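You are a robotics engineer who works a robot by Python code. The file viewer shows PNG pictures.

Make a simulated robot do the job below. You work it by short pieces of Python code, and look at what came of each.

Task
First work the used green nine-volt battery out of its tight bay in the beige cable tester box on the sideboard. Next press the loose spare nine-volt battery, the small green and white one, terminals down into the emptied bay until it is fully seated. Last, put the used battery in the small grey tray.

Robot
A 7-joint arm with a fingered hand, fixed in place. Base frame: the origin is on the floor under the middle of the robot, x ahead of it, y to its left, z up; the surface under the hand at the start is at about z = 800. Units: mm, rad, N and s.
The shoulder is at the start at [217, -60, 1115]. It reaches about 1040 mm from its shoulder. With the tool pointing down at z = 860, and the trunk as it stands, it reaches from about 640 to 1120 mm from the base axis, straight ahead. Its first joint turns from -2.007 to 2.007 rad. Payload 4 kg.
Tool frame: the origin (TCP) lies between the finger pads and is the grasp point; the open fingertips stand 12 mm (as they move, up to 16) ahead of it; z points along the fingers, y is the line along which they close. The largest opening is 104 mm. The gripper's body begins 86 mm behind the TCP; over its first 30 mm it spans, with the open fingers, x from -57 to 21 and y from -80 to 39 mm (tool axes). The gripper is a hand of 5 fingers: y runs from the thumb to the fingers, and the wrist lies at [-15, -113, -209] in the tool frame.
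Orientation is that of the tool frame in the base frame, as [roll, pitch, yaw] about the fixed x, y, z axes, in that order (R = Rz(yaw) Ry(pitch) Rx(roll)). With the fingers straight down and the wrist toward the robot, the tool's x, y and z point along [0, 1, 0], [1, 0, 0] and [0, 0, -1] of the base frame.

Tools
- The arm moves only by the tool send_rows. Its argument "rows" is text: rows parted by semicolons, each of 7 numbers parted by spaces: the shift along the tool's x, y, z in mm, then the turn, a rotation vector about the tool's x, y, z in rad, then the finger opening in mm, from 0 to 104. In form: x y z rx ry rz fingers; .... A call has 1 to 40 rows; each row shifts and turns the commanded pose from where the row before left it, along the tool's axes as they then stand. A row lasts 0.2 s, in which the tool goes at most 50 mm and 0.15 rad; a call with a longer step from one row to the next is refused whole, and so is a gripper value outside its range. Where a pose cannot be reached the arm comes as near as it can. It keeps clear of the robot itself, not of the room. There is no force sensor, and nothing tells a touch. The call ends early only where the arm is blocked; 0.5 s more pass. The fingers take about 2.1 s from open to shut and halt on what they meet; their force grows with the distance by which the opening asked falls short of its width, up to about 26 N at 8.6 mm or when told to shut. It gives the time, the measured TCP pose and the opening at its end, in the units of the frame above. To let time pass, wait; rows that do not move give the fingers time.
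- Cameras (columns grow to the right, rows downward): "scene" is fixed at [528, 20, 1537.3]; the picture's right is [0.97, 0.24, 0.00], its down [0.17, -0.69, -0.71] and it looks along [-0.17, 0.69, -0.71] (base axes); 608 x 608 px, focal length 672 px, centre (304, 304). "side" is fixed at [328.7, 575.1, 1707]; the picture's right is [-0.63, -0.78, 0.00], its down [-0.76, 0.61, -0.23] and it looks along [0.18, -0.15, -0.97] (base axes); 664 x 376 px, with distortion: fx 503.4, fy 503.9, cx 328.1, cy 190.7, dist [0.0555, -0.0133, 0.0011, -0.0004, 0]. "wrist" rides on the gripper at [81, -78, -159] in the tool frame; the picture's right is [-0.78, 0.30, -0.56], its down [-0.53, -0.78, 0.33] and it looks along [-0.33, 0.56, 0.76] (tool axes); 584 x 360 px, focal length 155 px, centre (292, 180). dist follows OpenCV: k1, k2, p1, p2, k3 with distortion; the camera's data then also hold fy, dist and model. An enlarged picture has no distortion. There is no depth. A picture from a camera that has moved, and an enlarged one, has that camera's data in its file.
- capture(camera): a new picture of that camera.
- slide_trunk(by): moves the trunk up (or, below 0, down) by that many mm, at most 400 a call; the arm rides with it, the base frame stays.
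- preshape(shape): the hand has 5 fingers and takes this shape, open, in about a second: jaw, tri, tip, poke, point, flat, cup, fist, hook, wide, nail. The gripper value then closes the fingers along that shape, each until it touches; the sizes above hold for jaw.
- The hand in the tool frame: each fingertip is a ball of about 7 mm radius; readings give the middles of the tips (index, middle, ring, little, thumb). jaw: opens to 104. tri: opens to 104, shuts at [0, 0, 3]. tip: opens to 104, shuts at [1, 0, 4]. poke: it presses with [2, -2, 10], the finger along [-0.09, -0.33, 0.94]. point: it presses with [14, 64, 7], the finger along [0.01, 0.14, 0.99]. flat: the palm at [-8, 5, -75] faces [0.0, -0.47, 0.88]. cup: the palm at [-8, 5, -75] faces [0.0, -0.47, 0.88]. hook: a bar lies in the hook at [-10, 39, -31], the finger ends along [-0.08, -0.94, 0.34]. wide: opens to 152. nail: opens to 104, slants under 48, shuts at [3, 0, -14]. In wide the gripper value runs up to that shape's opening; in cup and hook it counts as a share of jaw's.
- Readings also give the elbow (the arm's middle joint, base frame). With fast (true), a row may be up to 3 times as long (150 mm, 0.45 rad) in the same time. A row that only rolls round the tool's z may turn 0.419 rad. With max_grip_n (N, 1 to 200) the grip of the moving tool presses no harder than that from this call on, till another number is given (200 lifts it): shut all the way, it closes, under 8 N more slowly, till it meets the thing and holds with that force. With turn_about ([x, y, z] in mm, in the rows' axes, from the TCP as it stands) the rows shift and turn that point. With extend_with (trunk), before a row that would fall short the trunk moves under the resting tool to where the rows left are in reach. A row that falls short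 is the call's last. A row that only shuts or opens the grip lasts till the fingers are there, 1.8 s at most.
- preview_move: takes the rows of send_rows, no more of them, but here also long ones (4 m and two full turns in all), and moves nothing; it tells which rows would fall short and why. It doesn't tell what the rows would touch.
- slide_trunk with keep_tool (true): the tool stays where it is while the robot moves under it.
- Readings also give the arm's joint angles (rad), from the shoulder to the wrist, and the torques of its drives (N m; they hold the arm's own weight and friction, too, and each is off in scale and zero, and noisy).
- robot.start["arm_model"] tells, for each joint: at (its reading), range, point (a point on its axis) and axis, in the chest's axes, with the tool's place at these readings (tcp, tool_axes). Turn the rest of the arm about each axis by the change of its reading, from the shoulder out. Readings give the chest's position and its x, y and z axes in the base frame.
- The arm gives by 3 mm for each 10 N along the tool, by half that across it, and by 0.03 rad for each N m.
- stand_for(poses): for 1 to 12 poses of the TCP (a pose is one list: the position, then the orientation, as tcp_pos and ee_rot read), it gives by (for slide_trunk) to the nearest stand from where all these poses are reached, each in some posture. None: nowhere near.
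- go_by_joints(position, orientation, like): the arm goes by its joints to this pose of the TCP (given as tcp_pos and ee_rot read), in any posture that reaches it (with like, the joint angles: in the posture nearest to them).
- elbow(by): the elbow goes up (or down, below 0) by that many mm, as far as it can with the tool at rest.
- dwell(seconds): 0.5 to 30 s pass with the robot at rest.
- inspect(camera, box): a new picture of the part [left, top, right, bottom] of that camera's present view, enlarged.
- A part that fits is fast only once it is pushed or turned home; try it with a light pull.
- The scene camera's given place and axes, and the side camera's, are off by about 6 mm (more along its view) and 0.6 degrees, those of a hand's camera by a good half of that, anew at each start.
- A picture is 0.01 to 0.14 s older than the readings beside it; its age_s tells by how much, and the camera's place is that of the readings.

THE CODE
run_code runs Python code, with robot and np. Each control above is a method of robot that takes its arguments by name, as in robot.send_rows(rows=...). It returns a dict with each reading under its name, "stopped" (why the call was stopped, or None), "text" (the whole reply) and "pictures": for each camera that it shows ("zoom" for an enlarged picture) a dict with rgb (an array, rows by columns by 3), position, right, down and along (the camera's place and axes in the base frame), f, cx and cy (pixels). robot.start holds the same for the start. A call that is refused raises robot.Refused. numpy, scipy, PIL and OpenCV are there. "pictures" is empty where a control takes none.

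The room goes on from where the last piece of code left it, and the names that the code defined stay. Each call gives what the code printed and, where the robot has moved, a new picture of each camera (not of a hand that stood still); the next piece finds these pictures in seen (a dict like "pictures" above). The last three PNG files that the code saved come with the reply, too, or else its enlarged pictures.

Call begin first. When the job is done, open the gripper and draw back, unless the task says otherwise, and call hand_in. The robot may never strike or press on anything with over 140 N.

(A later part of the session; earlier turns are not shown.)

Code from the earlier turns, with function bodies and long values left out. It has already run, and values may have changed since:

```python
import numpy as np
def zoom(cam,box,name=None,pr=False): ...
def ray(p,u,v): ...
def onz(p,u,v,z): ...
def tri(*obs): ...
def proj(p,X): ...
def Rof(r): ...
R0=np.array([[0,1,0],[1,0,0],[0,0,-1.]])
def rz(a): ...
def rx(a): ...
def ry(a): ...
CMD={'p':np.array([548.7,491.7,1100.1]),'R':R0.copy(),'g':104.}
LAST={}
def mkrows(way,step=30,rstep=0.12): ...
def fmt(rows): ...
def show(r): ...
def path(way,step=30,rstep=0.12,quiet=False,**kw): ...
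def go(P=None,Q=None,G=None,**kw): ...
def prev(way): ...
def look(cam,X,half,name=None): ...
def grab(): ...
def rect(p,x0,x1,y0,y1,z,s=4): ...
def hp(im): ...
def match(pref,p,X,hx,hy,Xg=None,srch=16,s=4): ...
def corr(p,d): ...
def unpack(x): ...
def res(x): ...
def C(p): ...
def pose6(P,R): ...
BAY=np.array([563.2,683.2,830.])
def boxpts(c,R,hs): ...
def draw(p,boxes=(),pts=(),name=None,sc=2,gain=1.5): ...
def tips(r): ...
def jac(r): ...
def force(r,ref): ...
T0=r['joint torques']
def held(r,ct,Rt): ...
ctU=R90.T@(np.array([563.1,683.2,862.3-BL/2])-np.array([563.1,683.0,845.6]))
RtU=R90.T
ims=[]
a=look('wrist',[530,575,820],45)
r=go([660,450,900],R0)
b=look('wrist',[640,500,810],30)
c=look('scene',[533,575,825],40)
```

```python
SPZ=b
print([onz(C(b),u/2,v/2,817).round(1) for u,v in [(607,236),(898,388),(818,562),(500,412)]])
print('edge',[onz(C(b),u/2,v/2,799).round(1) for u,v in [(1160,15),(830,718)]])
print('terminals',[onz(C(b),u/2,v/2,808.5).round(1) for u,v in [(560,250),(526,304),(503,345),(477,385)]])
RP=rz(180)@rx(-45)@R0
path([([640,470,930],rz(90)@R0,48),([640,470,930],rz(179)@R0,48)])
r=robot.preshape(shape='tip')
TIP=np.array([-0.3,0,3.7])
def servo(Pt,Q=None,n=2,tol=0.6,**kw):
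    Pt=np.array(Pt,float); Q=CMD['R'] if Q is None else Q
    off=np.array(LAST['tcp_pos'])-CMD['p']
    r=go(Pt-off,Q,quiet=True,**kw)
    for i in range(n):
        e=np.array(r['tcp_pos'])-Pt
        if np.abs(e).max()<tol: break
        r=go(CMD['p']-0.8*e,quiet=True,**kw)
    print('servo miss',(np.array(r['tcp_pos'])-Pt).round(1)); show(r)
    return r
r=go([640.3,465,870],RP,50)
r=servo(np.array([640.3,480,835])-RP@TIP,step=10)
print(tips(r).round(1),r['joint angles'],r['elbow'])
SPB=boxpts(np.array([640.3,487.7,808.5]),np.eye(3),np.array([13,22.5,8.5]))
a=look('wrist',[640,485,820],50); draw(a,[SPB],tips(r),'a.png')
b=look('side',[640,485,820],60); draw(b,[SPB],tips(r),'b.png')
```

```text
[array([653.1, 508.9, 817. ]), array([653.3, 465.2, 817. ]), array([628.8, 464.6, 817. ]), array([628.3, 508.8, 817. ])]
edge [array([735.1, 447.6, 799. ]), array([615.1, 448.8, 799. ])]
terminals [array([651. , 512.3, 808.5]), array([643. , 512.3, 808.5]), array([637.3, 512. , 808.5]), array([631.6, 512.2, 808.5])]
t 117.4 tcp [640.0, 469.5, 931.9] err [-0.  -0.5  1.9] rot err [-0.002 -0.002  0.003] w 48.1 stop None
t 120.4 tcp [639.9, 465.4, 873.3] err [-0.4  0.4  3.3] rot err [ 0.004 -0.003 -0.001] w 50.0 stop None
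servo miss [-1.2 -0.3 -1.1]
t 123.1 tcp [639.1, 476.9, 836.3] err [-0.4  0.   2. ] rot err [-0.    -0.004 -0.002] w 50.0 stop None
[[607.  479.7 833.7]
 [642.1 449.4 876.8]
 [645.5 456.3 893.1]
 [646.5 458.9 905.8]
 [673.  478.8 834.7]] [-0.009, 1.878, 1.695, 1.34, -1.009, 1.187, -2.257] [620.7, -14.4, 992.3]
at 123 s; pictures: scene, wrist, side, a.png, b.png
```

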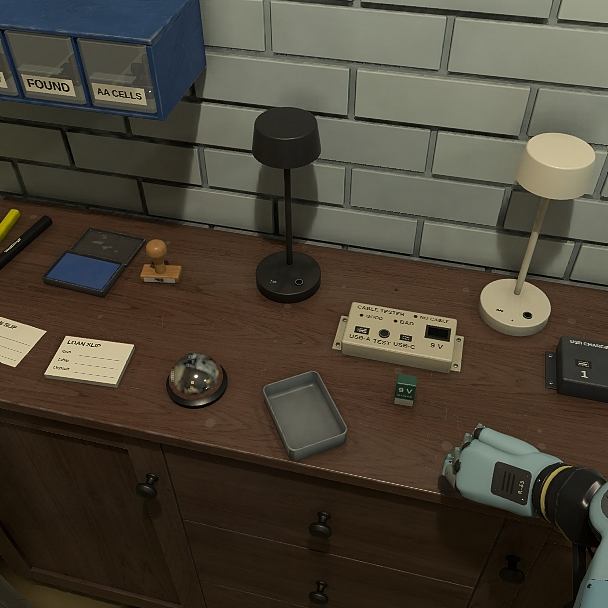

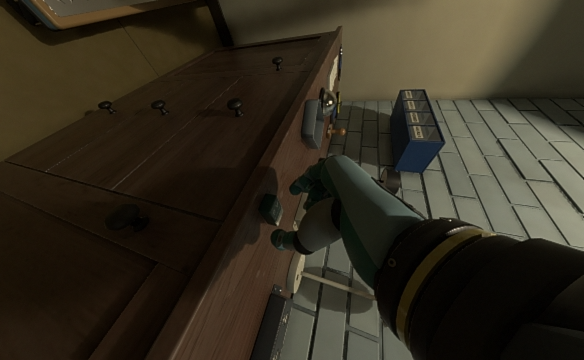

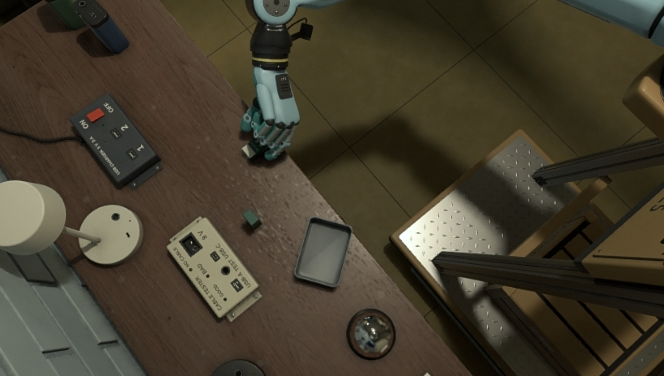

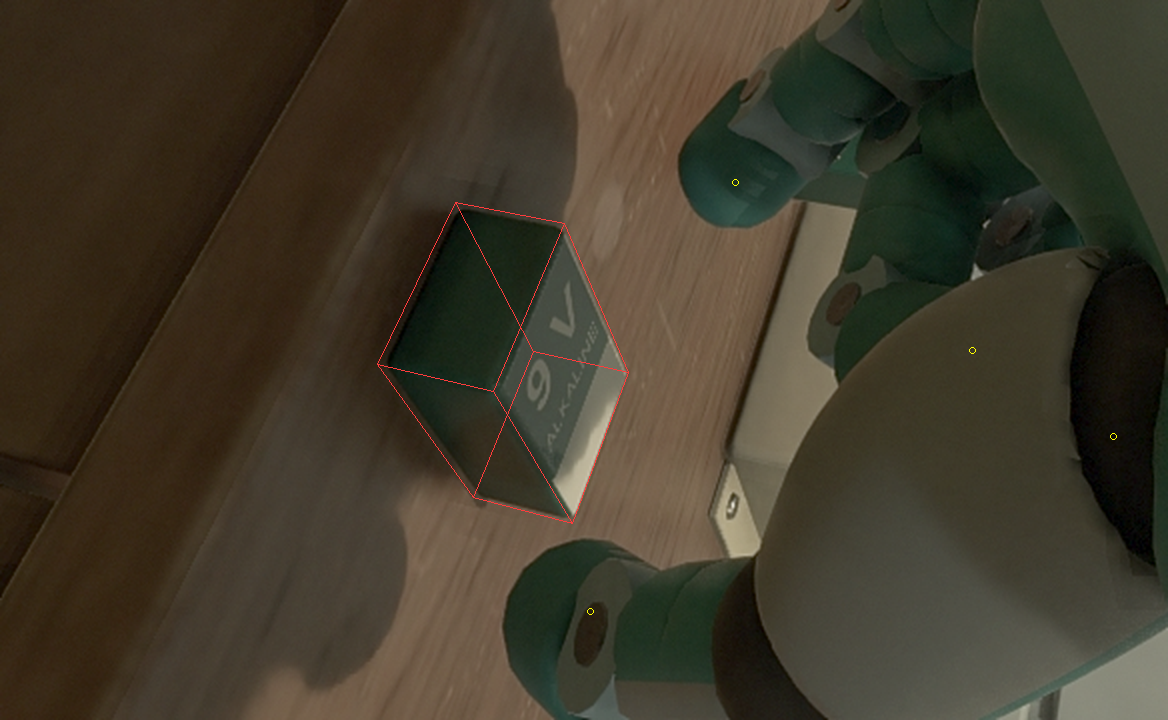

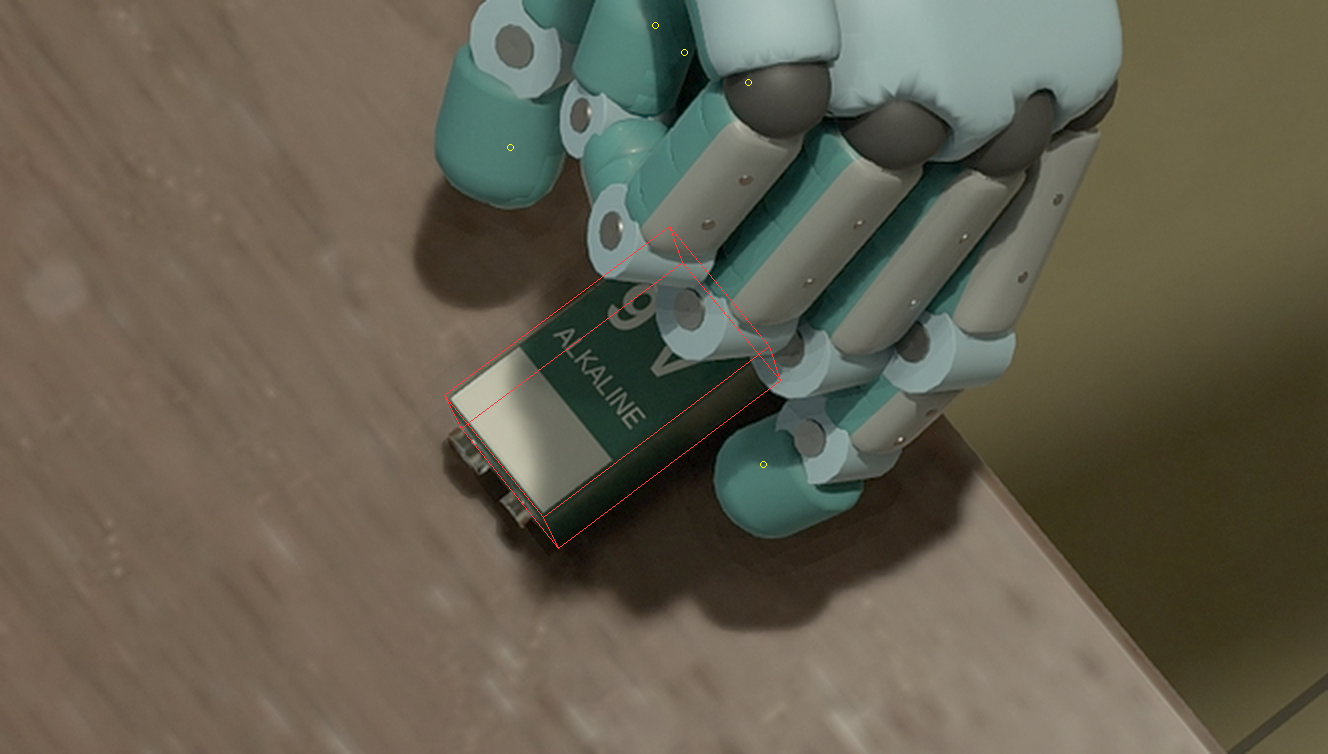

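```python
BAYS=look('scene',BAY,35); UZ1=look('scene',[533,575,825],40); UZ2=look('side',[533,575,825],40)
r=go(CMD['p']+[0.8,0.5,-14],G=44,step=7); T0=r['joint torques']
for dz in (-4,-3,-2):
    r=go(CMD['p']+[0,0,dz]); print(force(r,T0),tips(r)[[0,4]].round(1).tolist())
a=look('wrist',[640,480,812],40); draw(a,[SPB],tips(r),'a.png')
b=look('side',[640,485,820],50); draw(b,[SPB],tips(r),'b.png')
```

```text
t 124.3 tcp [641.0, 476.7, 821.7] err [ 0.7 -0.7  1.4] rot err [-0.    -0.002 -0.002] w 44.4 stop None
t 125.0 tcp [641.6, 476.4, 818.3] err [ 1.3 -1.   2. ] rot err [-0.    -0.004 -0.   ] w 44.4 stop None
[ 0.   0.7 -0.4] [[612.4, 479.8, 815.2], [671.3, 478.2, 816.9]]
t 125.6 tcp [641.1, 476.1, 813.8] err [ 0.8 -1.3  0.5] rot err [-0.    -0.004 -0.   ] w 44.4 stop None
[ 0.2  0.3 -0.6] [[611.9, 479.5, 810.7], [670.8, 477.9, 812.4]]
t 126.2 tcp [640.7, 476.1, 811.6] err [ 0.4 -1.3  0.3] rot err [-0.    -0.004 -0.   ] w 44.4 stop None
[-0.   0.5 -0.3] [[611.5, 479.5, 808.5], [670.4, 477.9, 810.2]]
at 126 s; pictures: scene, wrist, side, a.png, b.png
```

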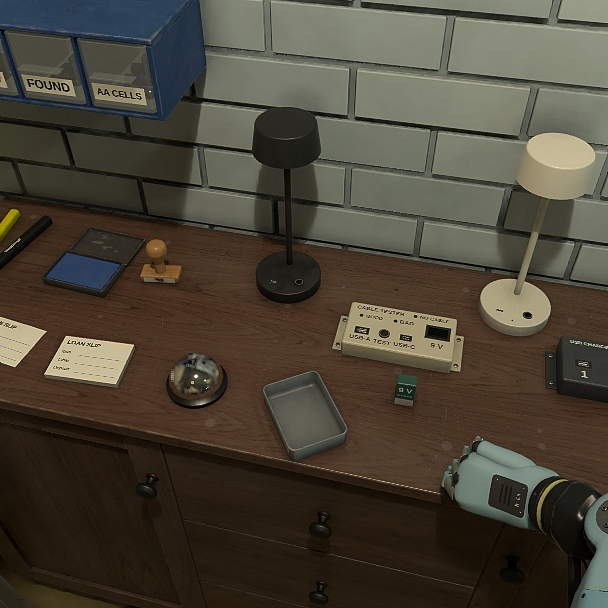

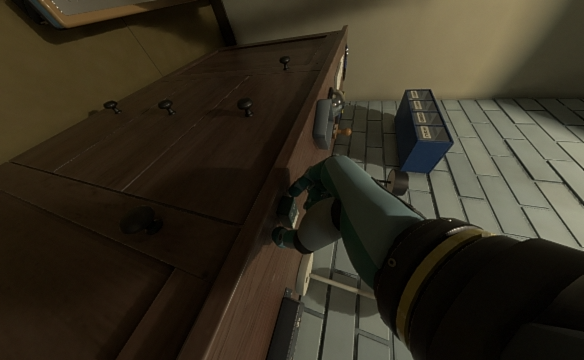

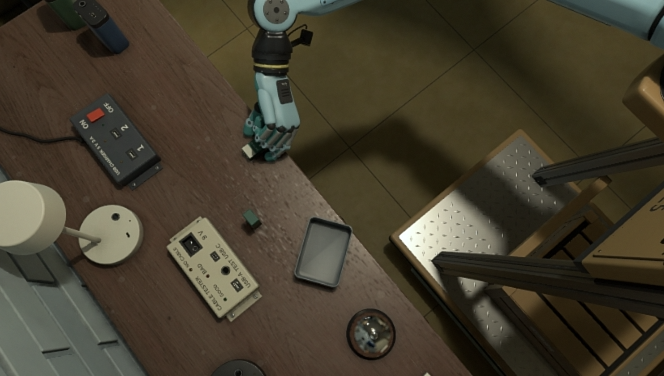

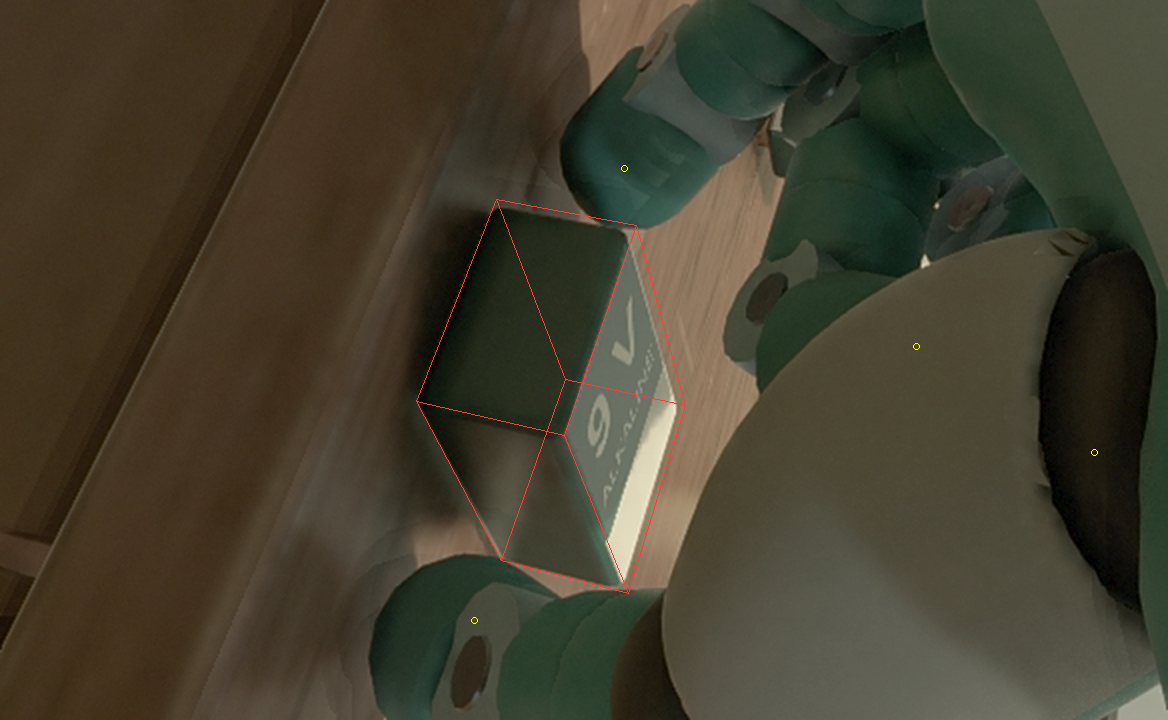

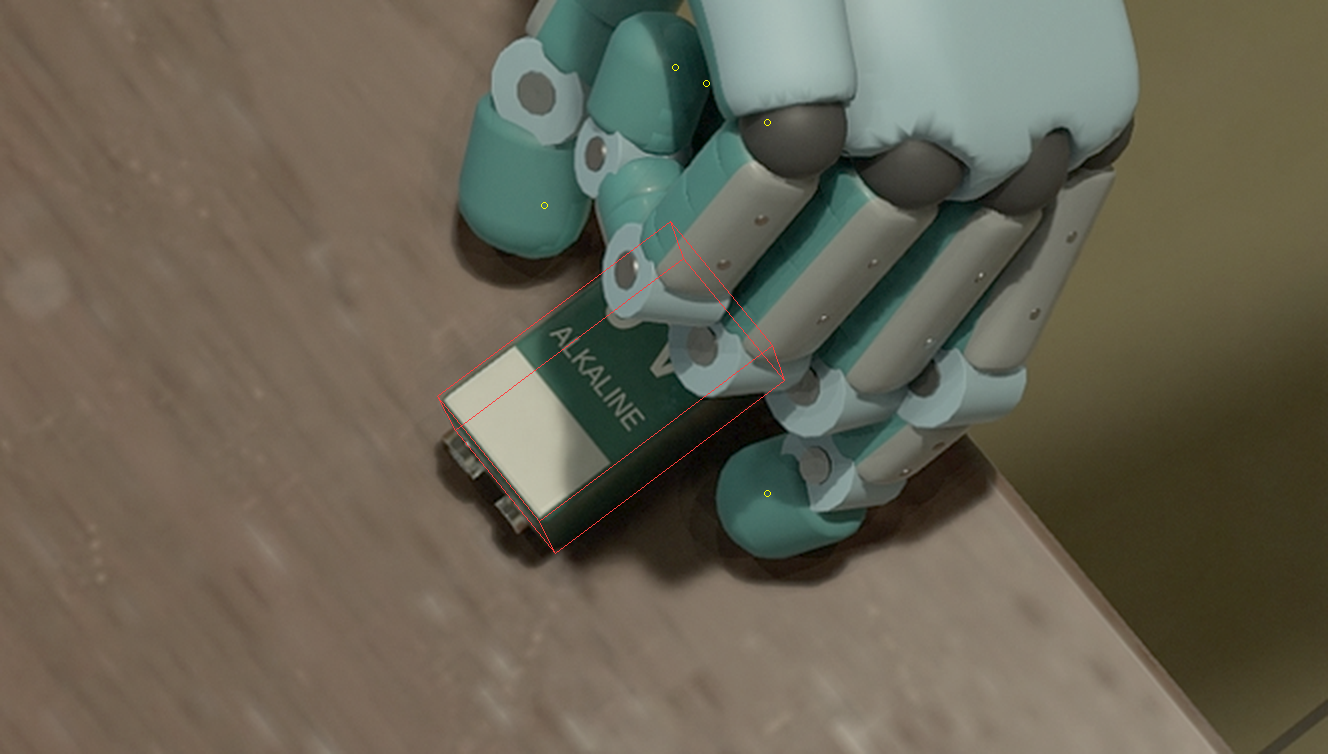

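```python
r=go(G=0,max_grip_n=14); print(r['fingertips'],force(r,T0))
r=robot.dwell(seconds=0.5); LAST.update(r); print(r['fingertips'],r['gripper_width'])
RtS=Rof(r).T@np.array([[1,0,0],[0,0,-1],[0,1,0.]])   # battery axes: x width, y thickness, z away from the terminals
ctS=Rof(r).T@(np.array([640.3,487.7,808.5])-np.array(r['tcp_pos']))
a=look('wrist',[640,480,812],40); draw(a,[held(r,ctS,RtS)],tips(r),'a.png')
r=go(CMD['p']+[0,0,20],step=5); print(r['fingertips'])
a=look('wrist',r['tcp_pos'],40); draw(a,[held(r,ctS,RtS)],tips(r),'b.png')
b=look('side',r['tcp_pos'],50); draw(b,[held(r,ctS,RtS)],tips(r),'c.png')
```

```text
t 127.9 tcp [640.7, 476.1, 811.6] err [ 0.4 -1.3  0.3] rot err [-0.    -0.002 -0.   ] w 22.5 stop None
[[1.3, 16.0, 3.6], [-8.9, -4.5, -51.1], [-25.2, -7.6, -58.8], [-35.8, -8.5, -65.1], [0.1, -18.5, 3.0]] [-0.1 -0.2  0.3]
[[0.6, 16.8, 4.8], [-8.9, -3.2, -55.1], [-24.7, -5.4, -62.9], [-36.1, -7.9, -67.8], [0.1, -18.5, 3.0]] 21.8
t 129.7 tcp [638.9, 477.2, 833.3] err [-1.4 -0.2  2. ] rot err [-0.    -0.002 -0.   ] w 21.8 stop None
[[0.6, 16.8, 4.8], [-9.1, -1.8, -58.7], [-24.9, -5.2, -65.2], [-36.8, -6.0, -70.9], [0.1, -18.5, 3.0]]
at 130 s; pictures: scene, wrist, side, a.png, b.png, c.png
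```

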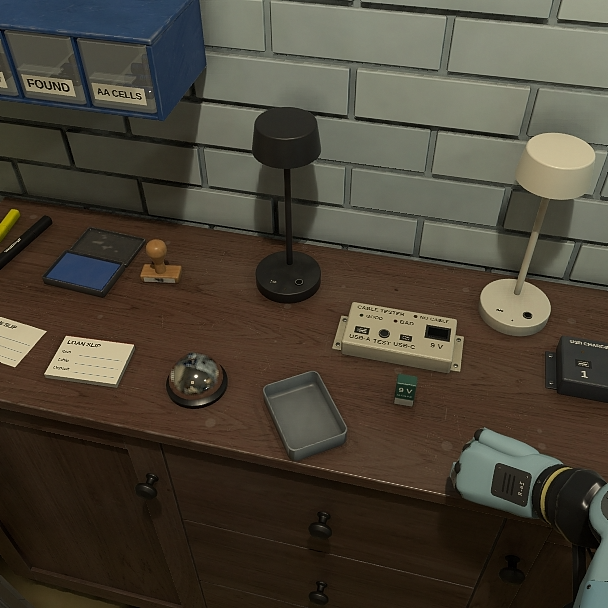

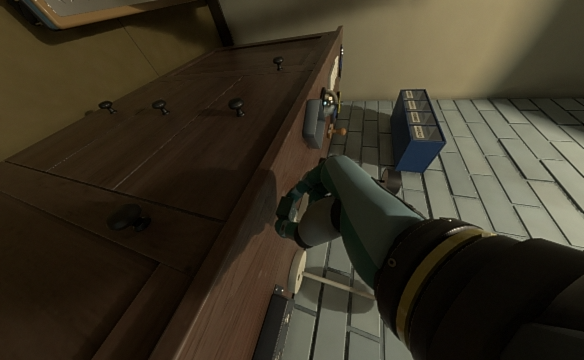

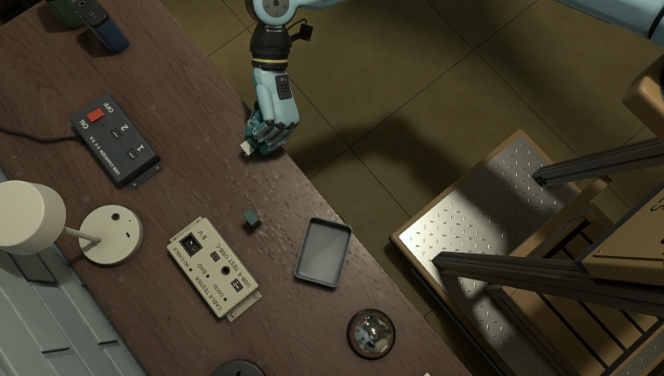

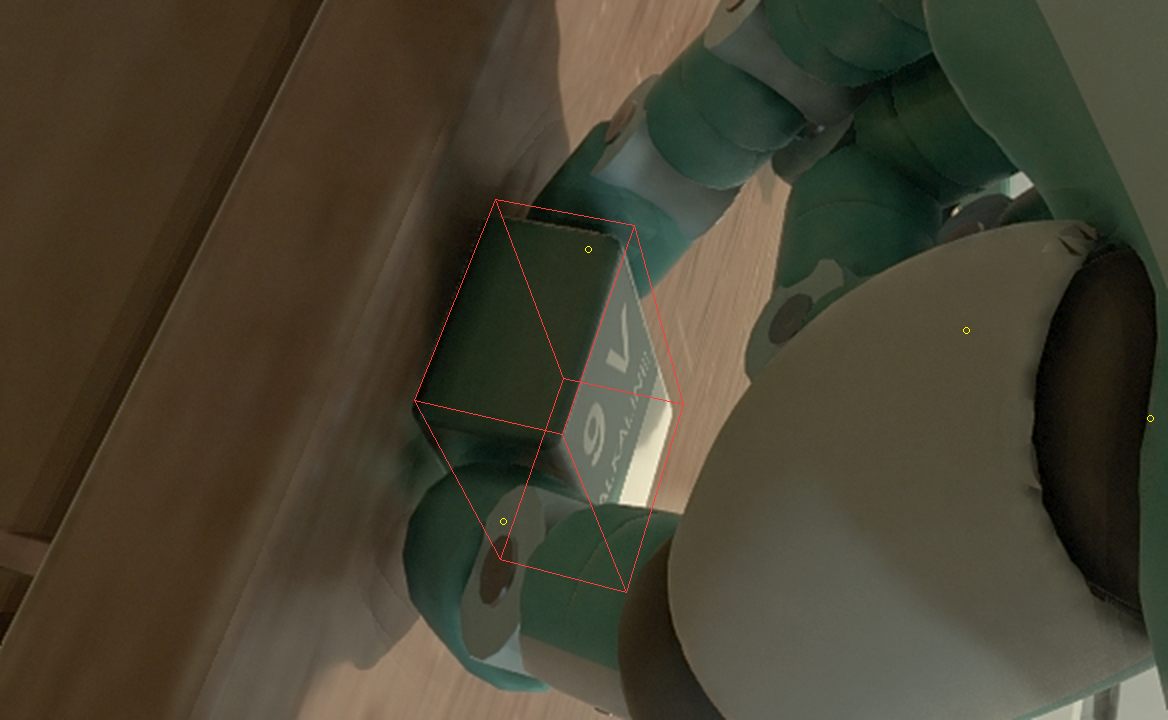

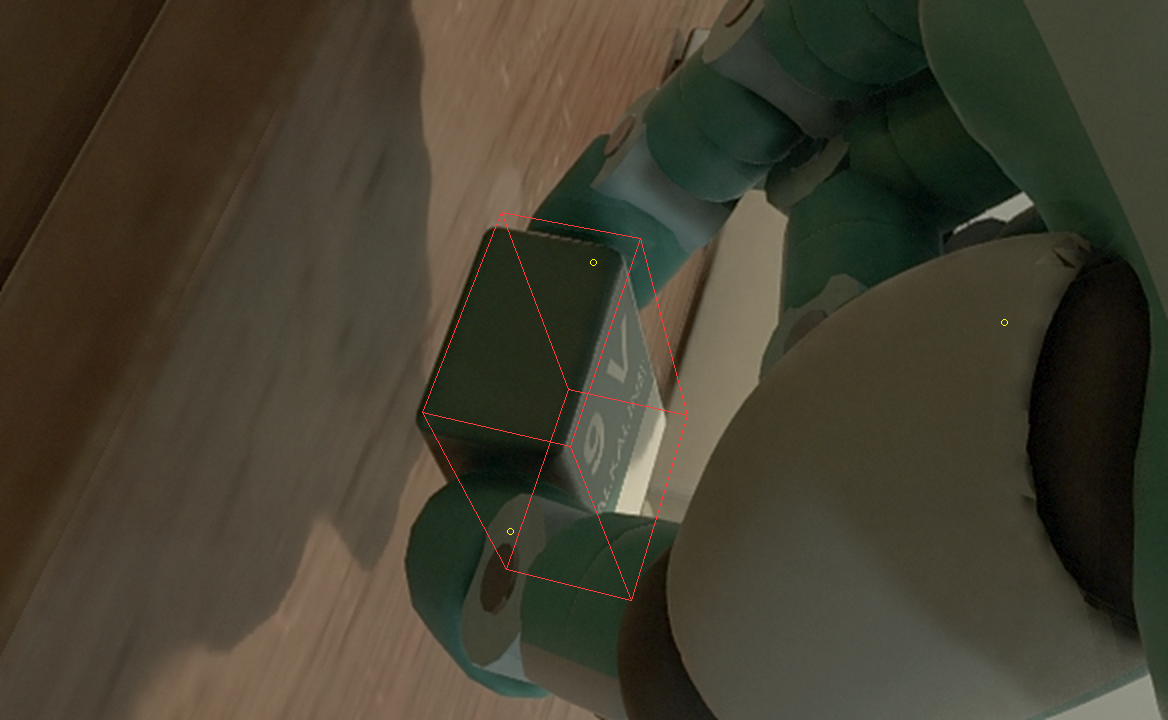

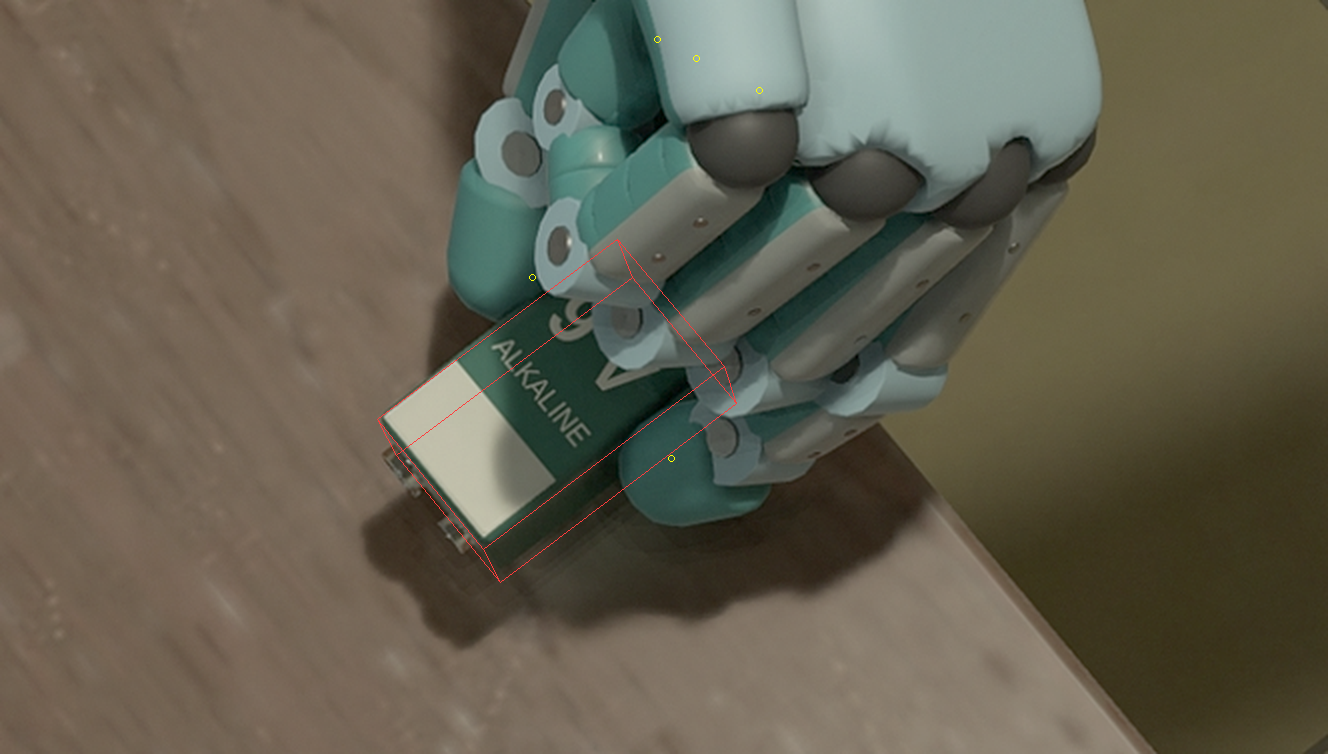

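```python
RS=rz(90)@rx(45)@R0
way=[([640,490,900],RP,None),([640,520,900],rz(135)@R0,None),([640,540,890],RS,None),([640,540,855],RS,None)]
pv=prev(way+[([640,540,830],RS,None)])
if 'every row' in pv['text']:
    r=path(way,step=15,rstep=0.09); print(r['fingertips'],r['joint angles'],r['elbow'])
    a=look('wrist',np.array(r['tcp_pos'])-[0,0,10],40); draw(a,[held(r,ctS,RtS)],tips(r),'a.png')
    b=look('side',np.array(r['tcp_pos'])-[0,0,10],45); draw(b,[held(r,ctS,RtS)],tips(r),'b.png')
    c=look('scene',np.array(r['tcp_pos'])-[0,0,10],50); draw(c,[held(r,ctS,RtS)],tips(r),'c.png')
```

```text
every row is in reach
fingertips at the last pose, as now bent (base frame): [[636.0, 557.0, 829.0], [687.0, 538.0, 866.0], [703.0, 535.0, 860.0], [715.0, 534.0, 855.0], [638.0, 521.0, 829.0]]
t 137.0 tcp [638.8, 540.5, 855.7] err [-1.2  0.5  0.7] rot err [0.001 0.003 0.   ] w 21.8 stop None
[[0.6, 16.8, 4.8], [-9.1, -1.8, -58.7], [-25.4, -3.6, -65.5], [-36.8, -6.0, -70.9], [1.0, -18.2, 2.9]] [-0.314, 1.696, 1.466, 0.81, -0.602, 1.169, -0.463] [606.1, 106.7, 1055.5]
at 137 s; pictures: scene, wrist, side, a.png, b.png, c.png
```

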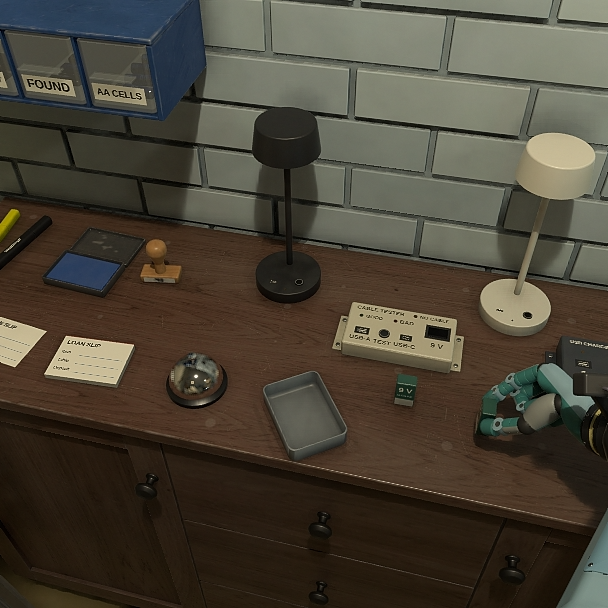

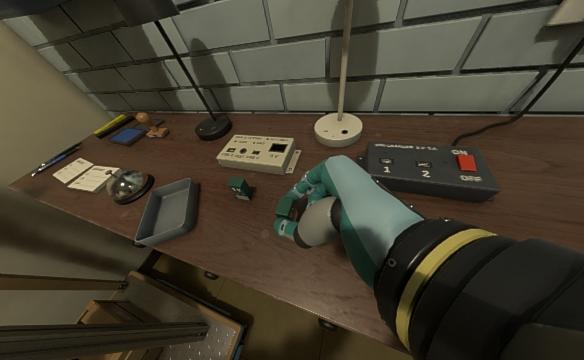

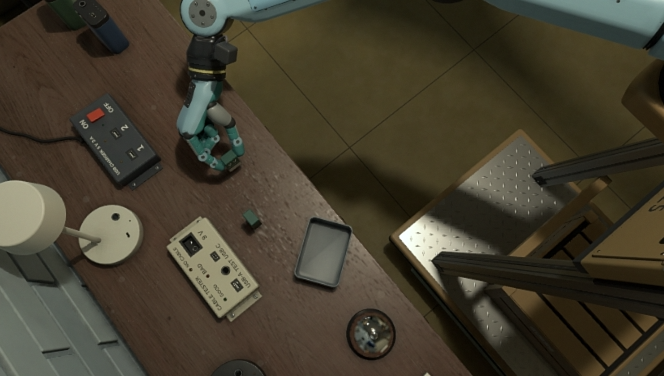

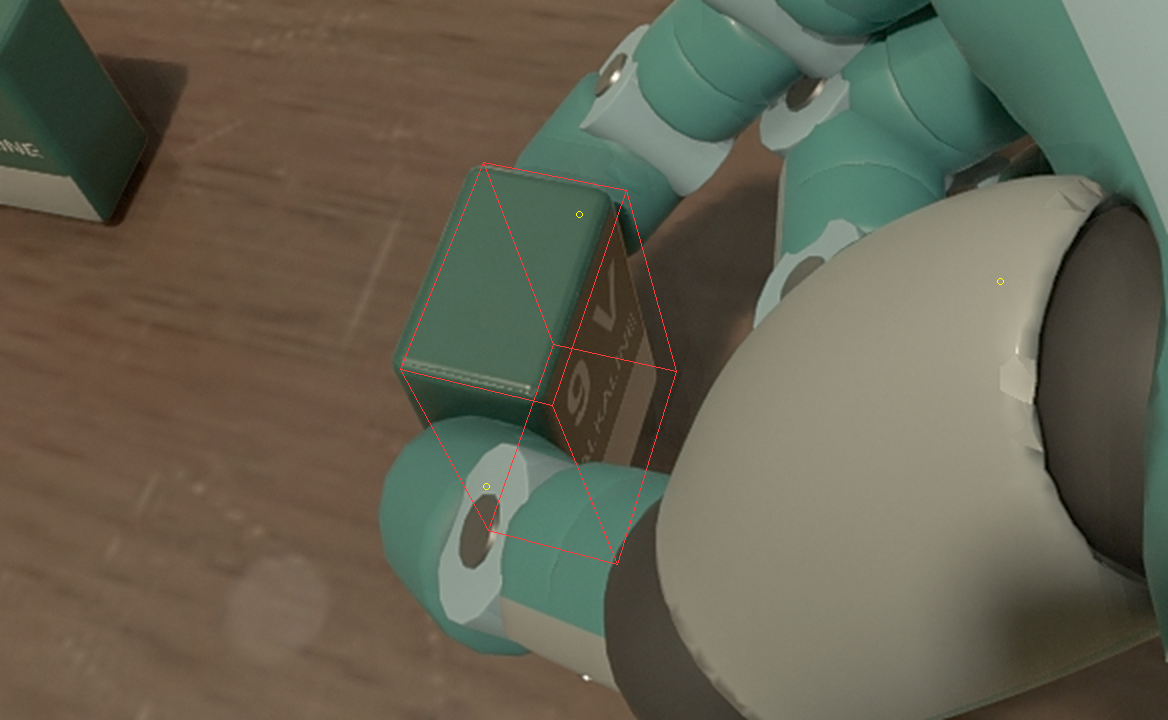

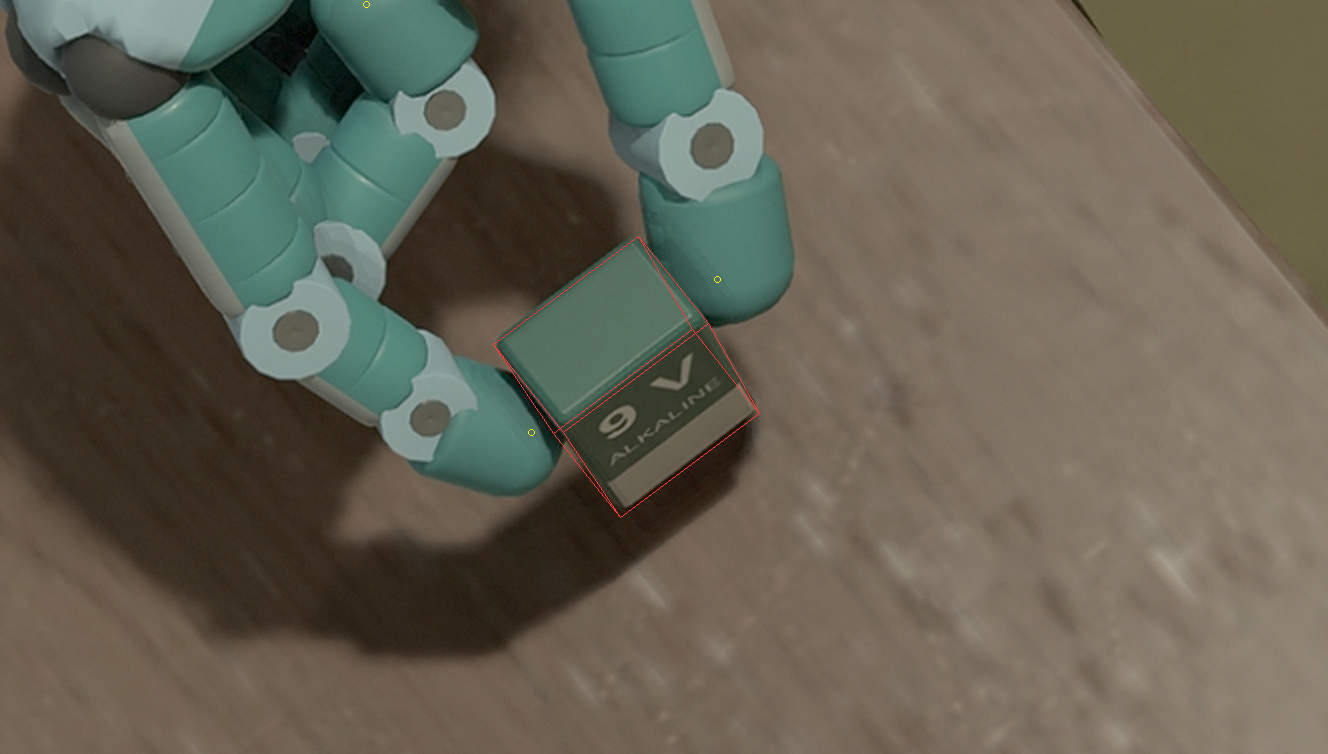

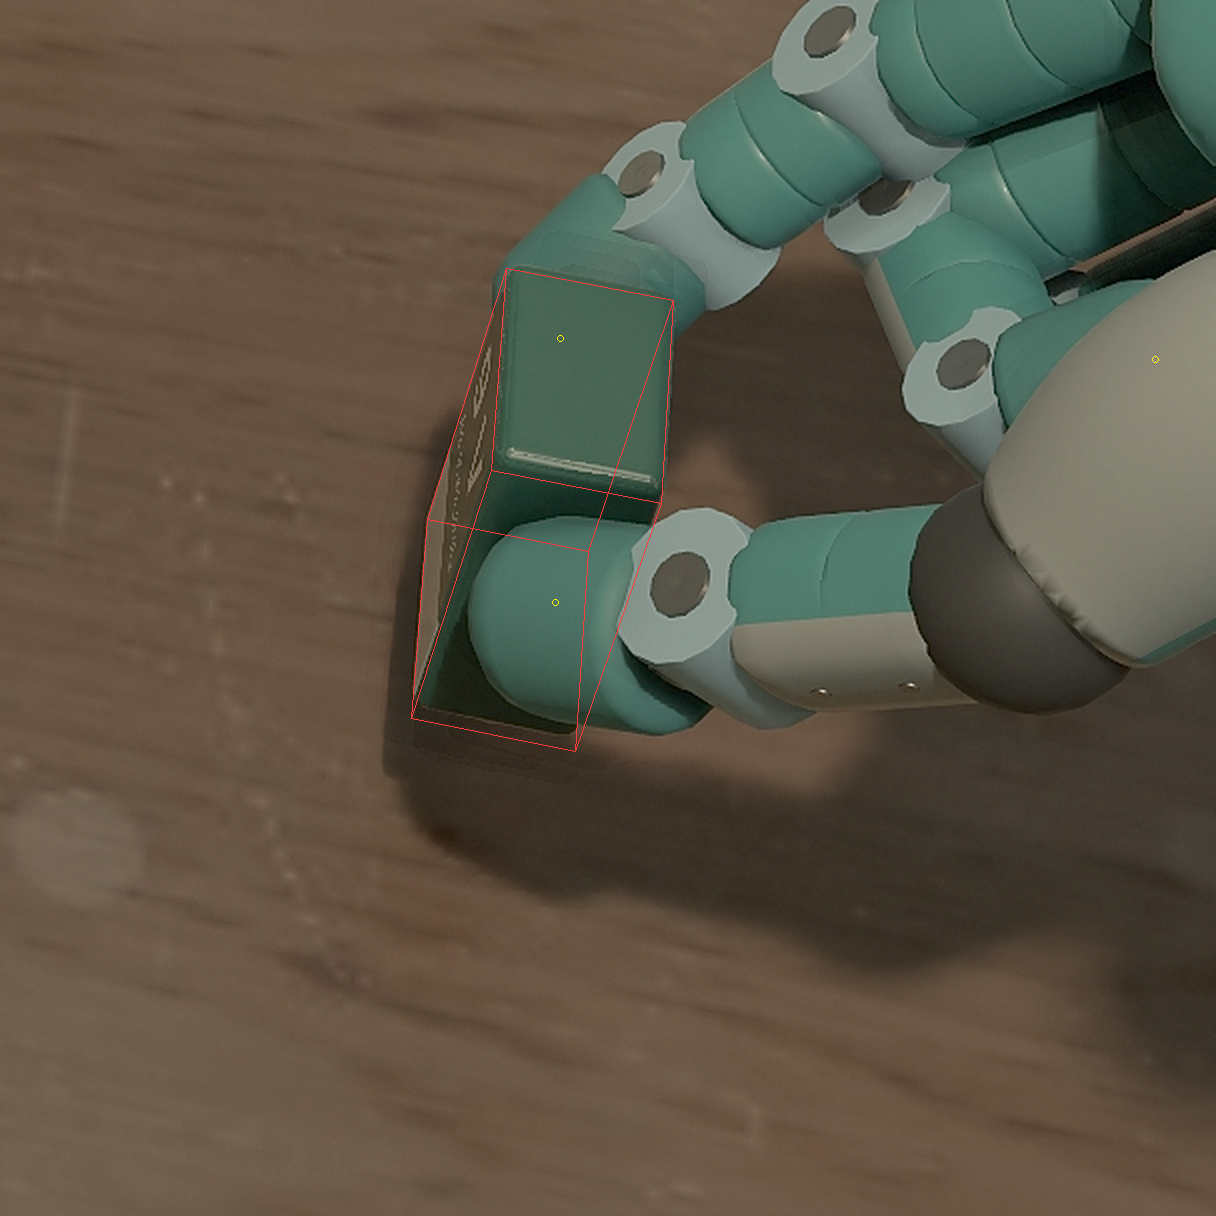

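```python
r=go([640,540,843],step=5); T0=r['joint torques']
for z in (839,837,835.5,834,832.5):
    r=go([640,540,z]); f=force(r,T0); print(f, 'bottom',round(held(r,ctS,RtS)[:,2].min()-3,1))
    if f[2]<-3.5: break
b=look('side',np.array(r['tcp_pos'])-[0,0,10],45); draw(b,[held(r,ctS,RtS)],tips(r),'b.png')
c=look('scene',np.array(r['tcp_pos'])-[0,0,10],50); draw(c,[held(r,ctS,RtS)],tips(r),'c.png')
```

```text
t 138.2 tcp [639.4, 539.0, 845.4] err [-0.6 -1.   2.4] rot err [0.001 0.003 0.   ] w 21.8 stop None
t 138.8 tcp [639.4, 540.3, 840.4] err [-0.6  0.3  1.4] rot err [0.001 0.003 0.   ] w 21.8 stop None
[ 0.4  0.4 -0.5] bottom 803.2
t 139.4 tcp [638.7, 539.4, 838.6] err [-1.3 -0.6  1.6] rot err [0.001 0.003 0.   ] w 21.8 stop None
[0.1 0.2 0.1] bottom 801.4
t 139.9 tcp [639.5, 539.6, 837.0] err [-0.5 -0.4  1.5] rot err [0.001 0.003 0.   ] w 21.8 stop None
[ 0.2  0.2 -0.4] bottom 799.8
t 140.4 tcp [640.7, 541.9, 836.4] err [0.7 1.9 2.4] rot err [0.001 0.003 0.   ] w 21.8 stop None
[-0.1  0.3  0.4] bottom 799.2
t 140.9 tcp [641.0, 541.1, 834.7] err [1.  1.1 2.2] rot err [0.001 0.003 0.   ] w 21.8 stop None
[ 0.2 -0.7 -2.8] bottom 797.5
at 141 s; pictures: scene, wrist, side, b.png, c.png
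```

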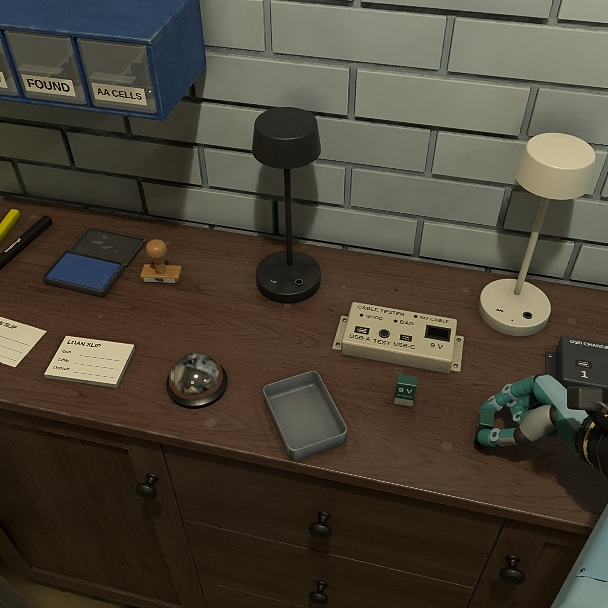

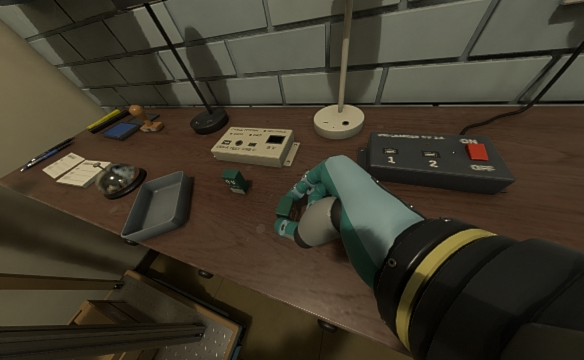

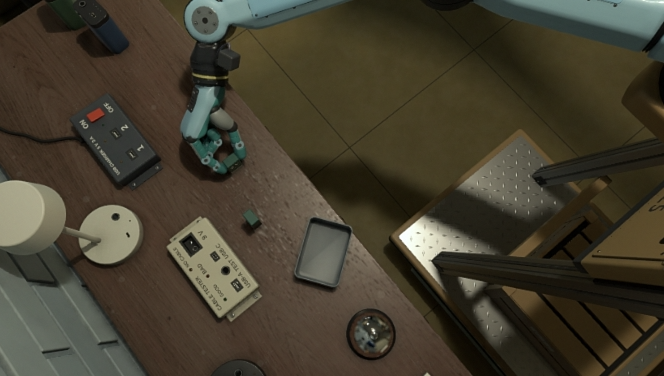

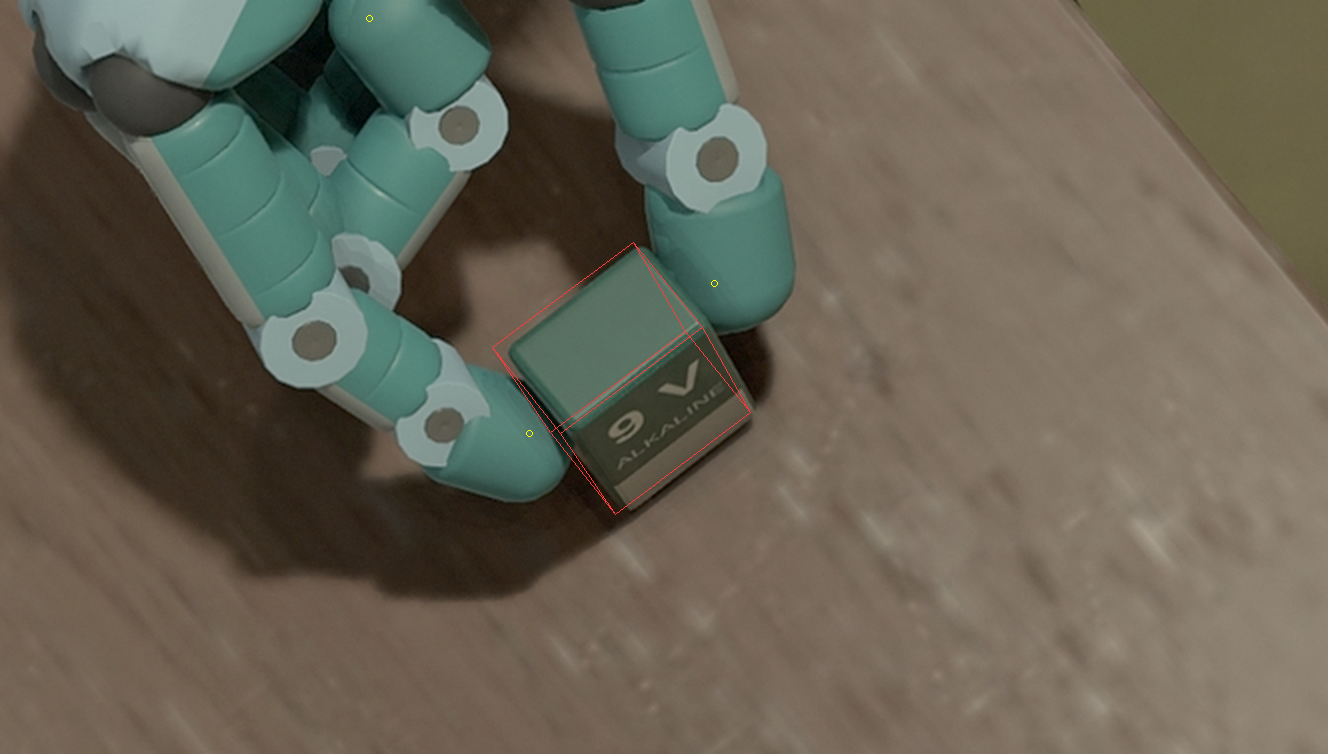

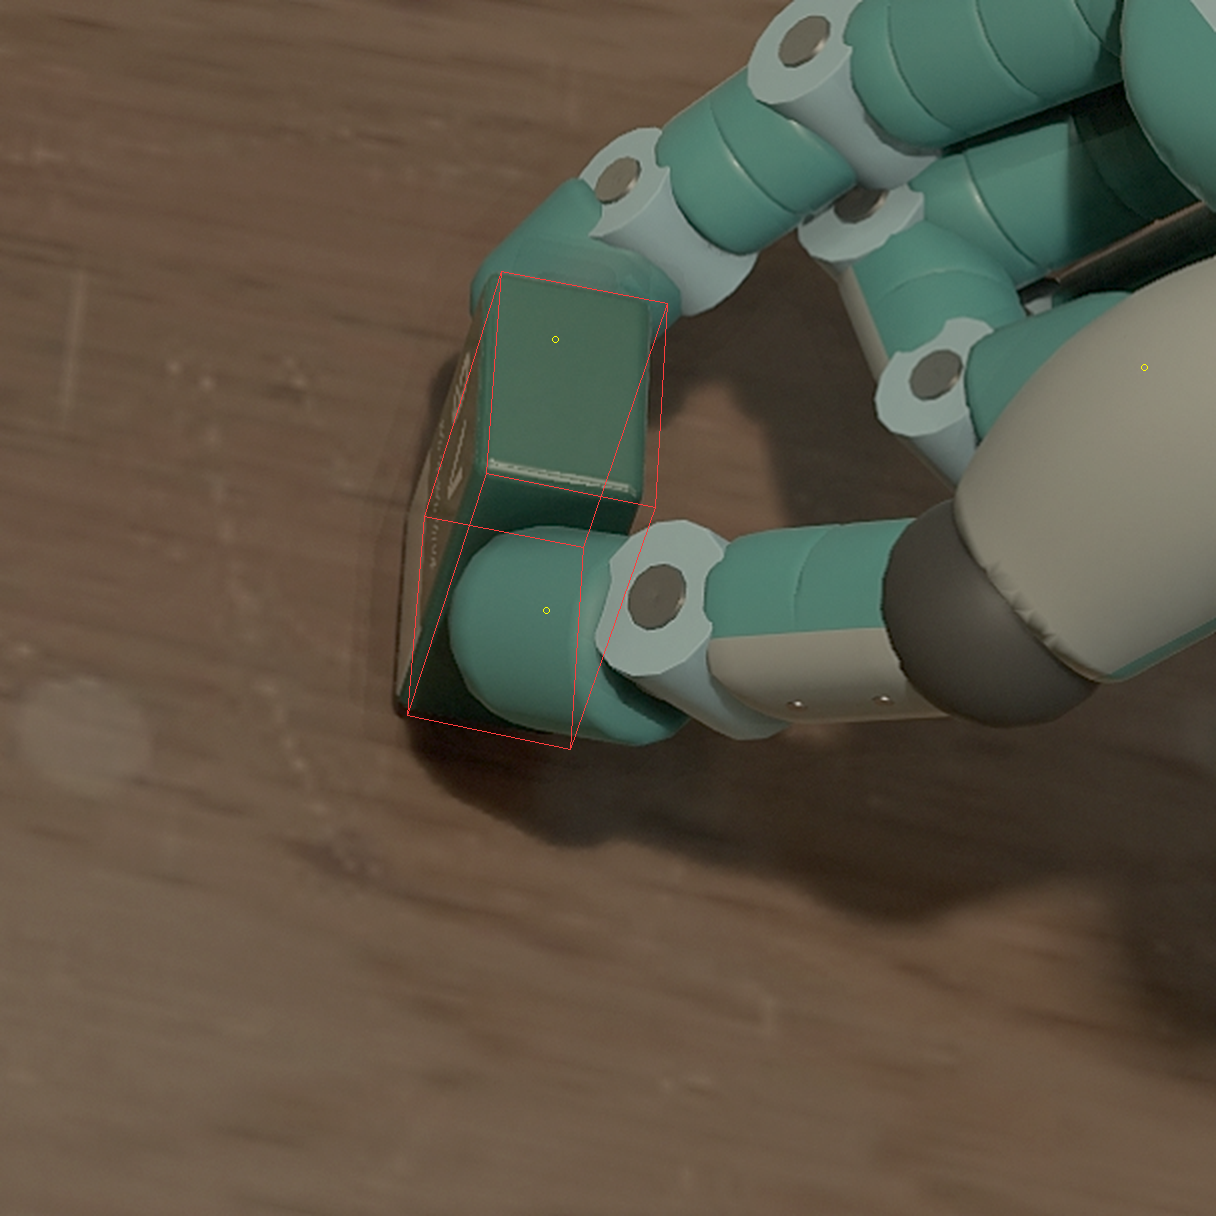

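```python
r=path([(None,None,g) for g in (14,18,22,26,30,34)]); print(r['fingertips'])
r=path([(None,None,g) for g in (42,52)])
c=look('scene',[638,540,825],50); draw(c,[held(r,ctS,RtS)],tips(r),'c.png',sc=1)
```

```text
t 143.1 tcp [640.2, 539.7, 833.7] err [ 0.2 -0.3  1.2] rot err [0.001 0.003 0.   ] w 35.9 stop None
[[-0.2, 24.4, 3.4], [-9.7, -3.2, -49.5], [-25.7, -7.5, -56.6], [-36.8, -7.8, -63.1], [0.7, -25.8, 3.0]]
t 144.3 tcp [640.2, 539.7, 833.7] err [ 0.2 -0.3  1.2] rot err [0.001 0.003 0.   ] w 51.3 stop None
at 144 s; pictures: scene, wrist, side, c.png
```

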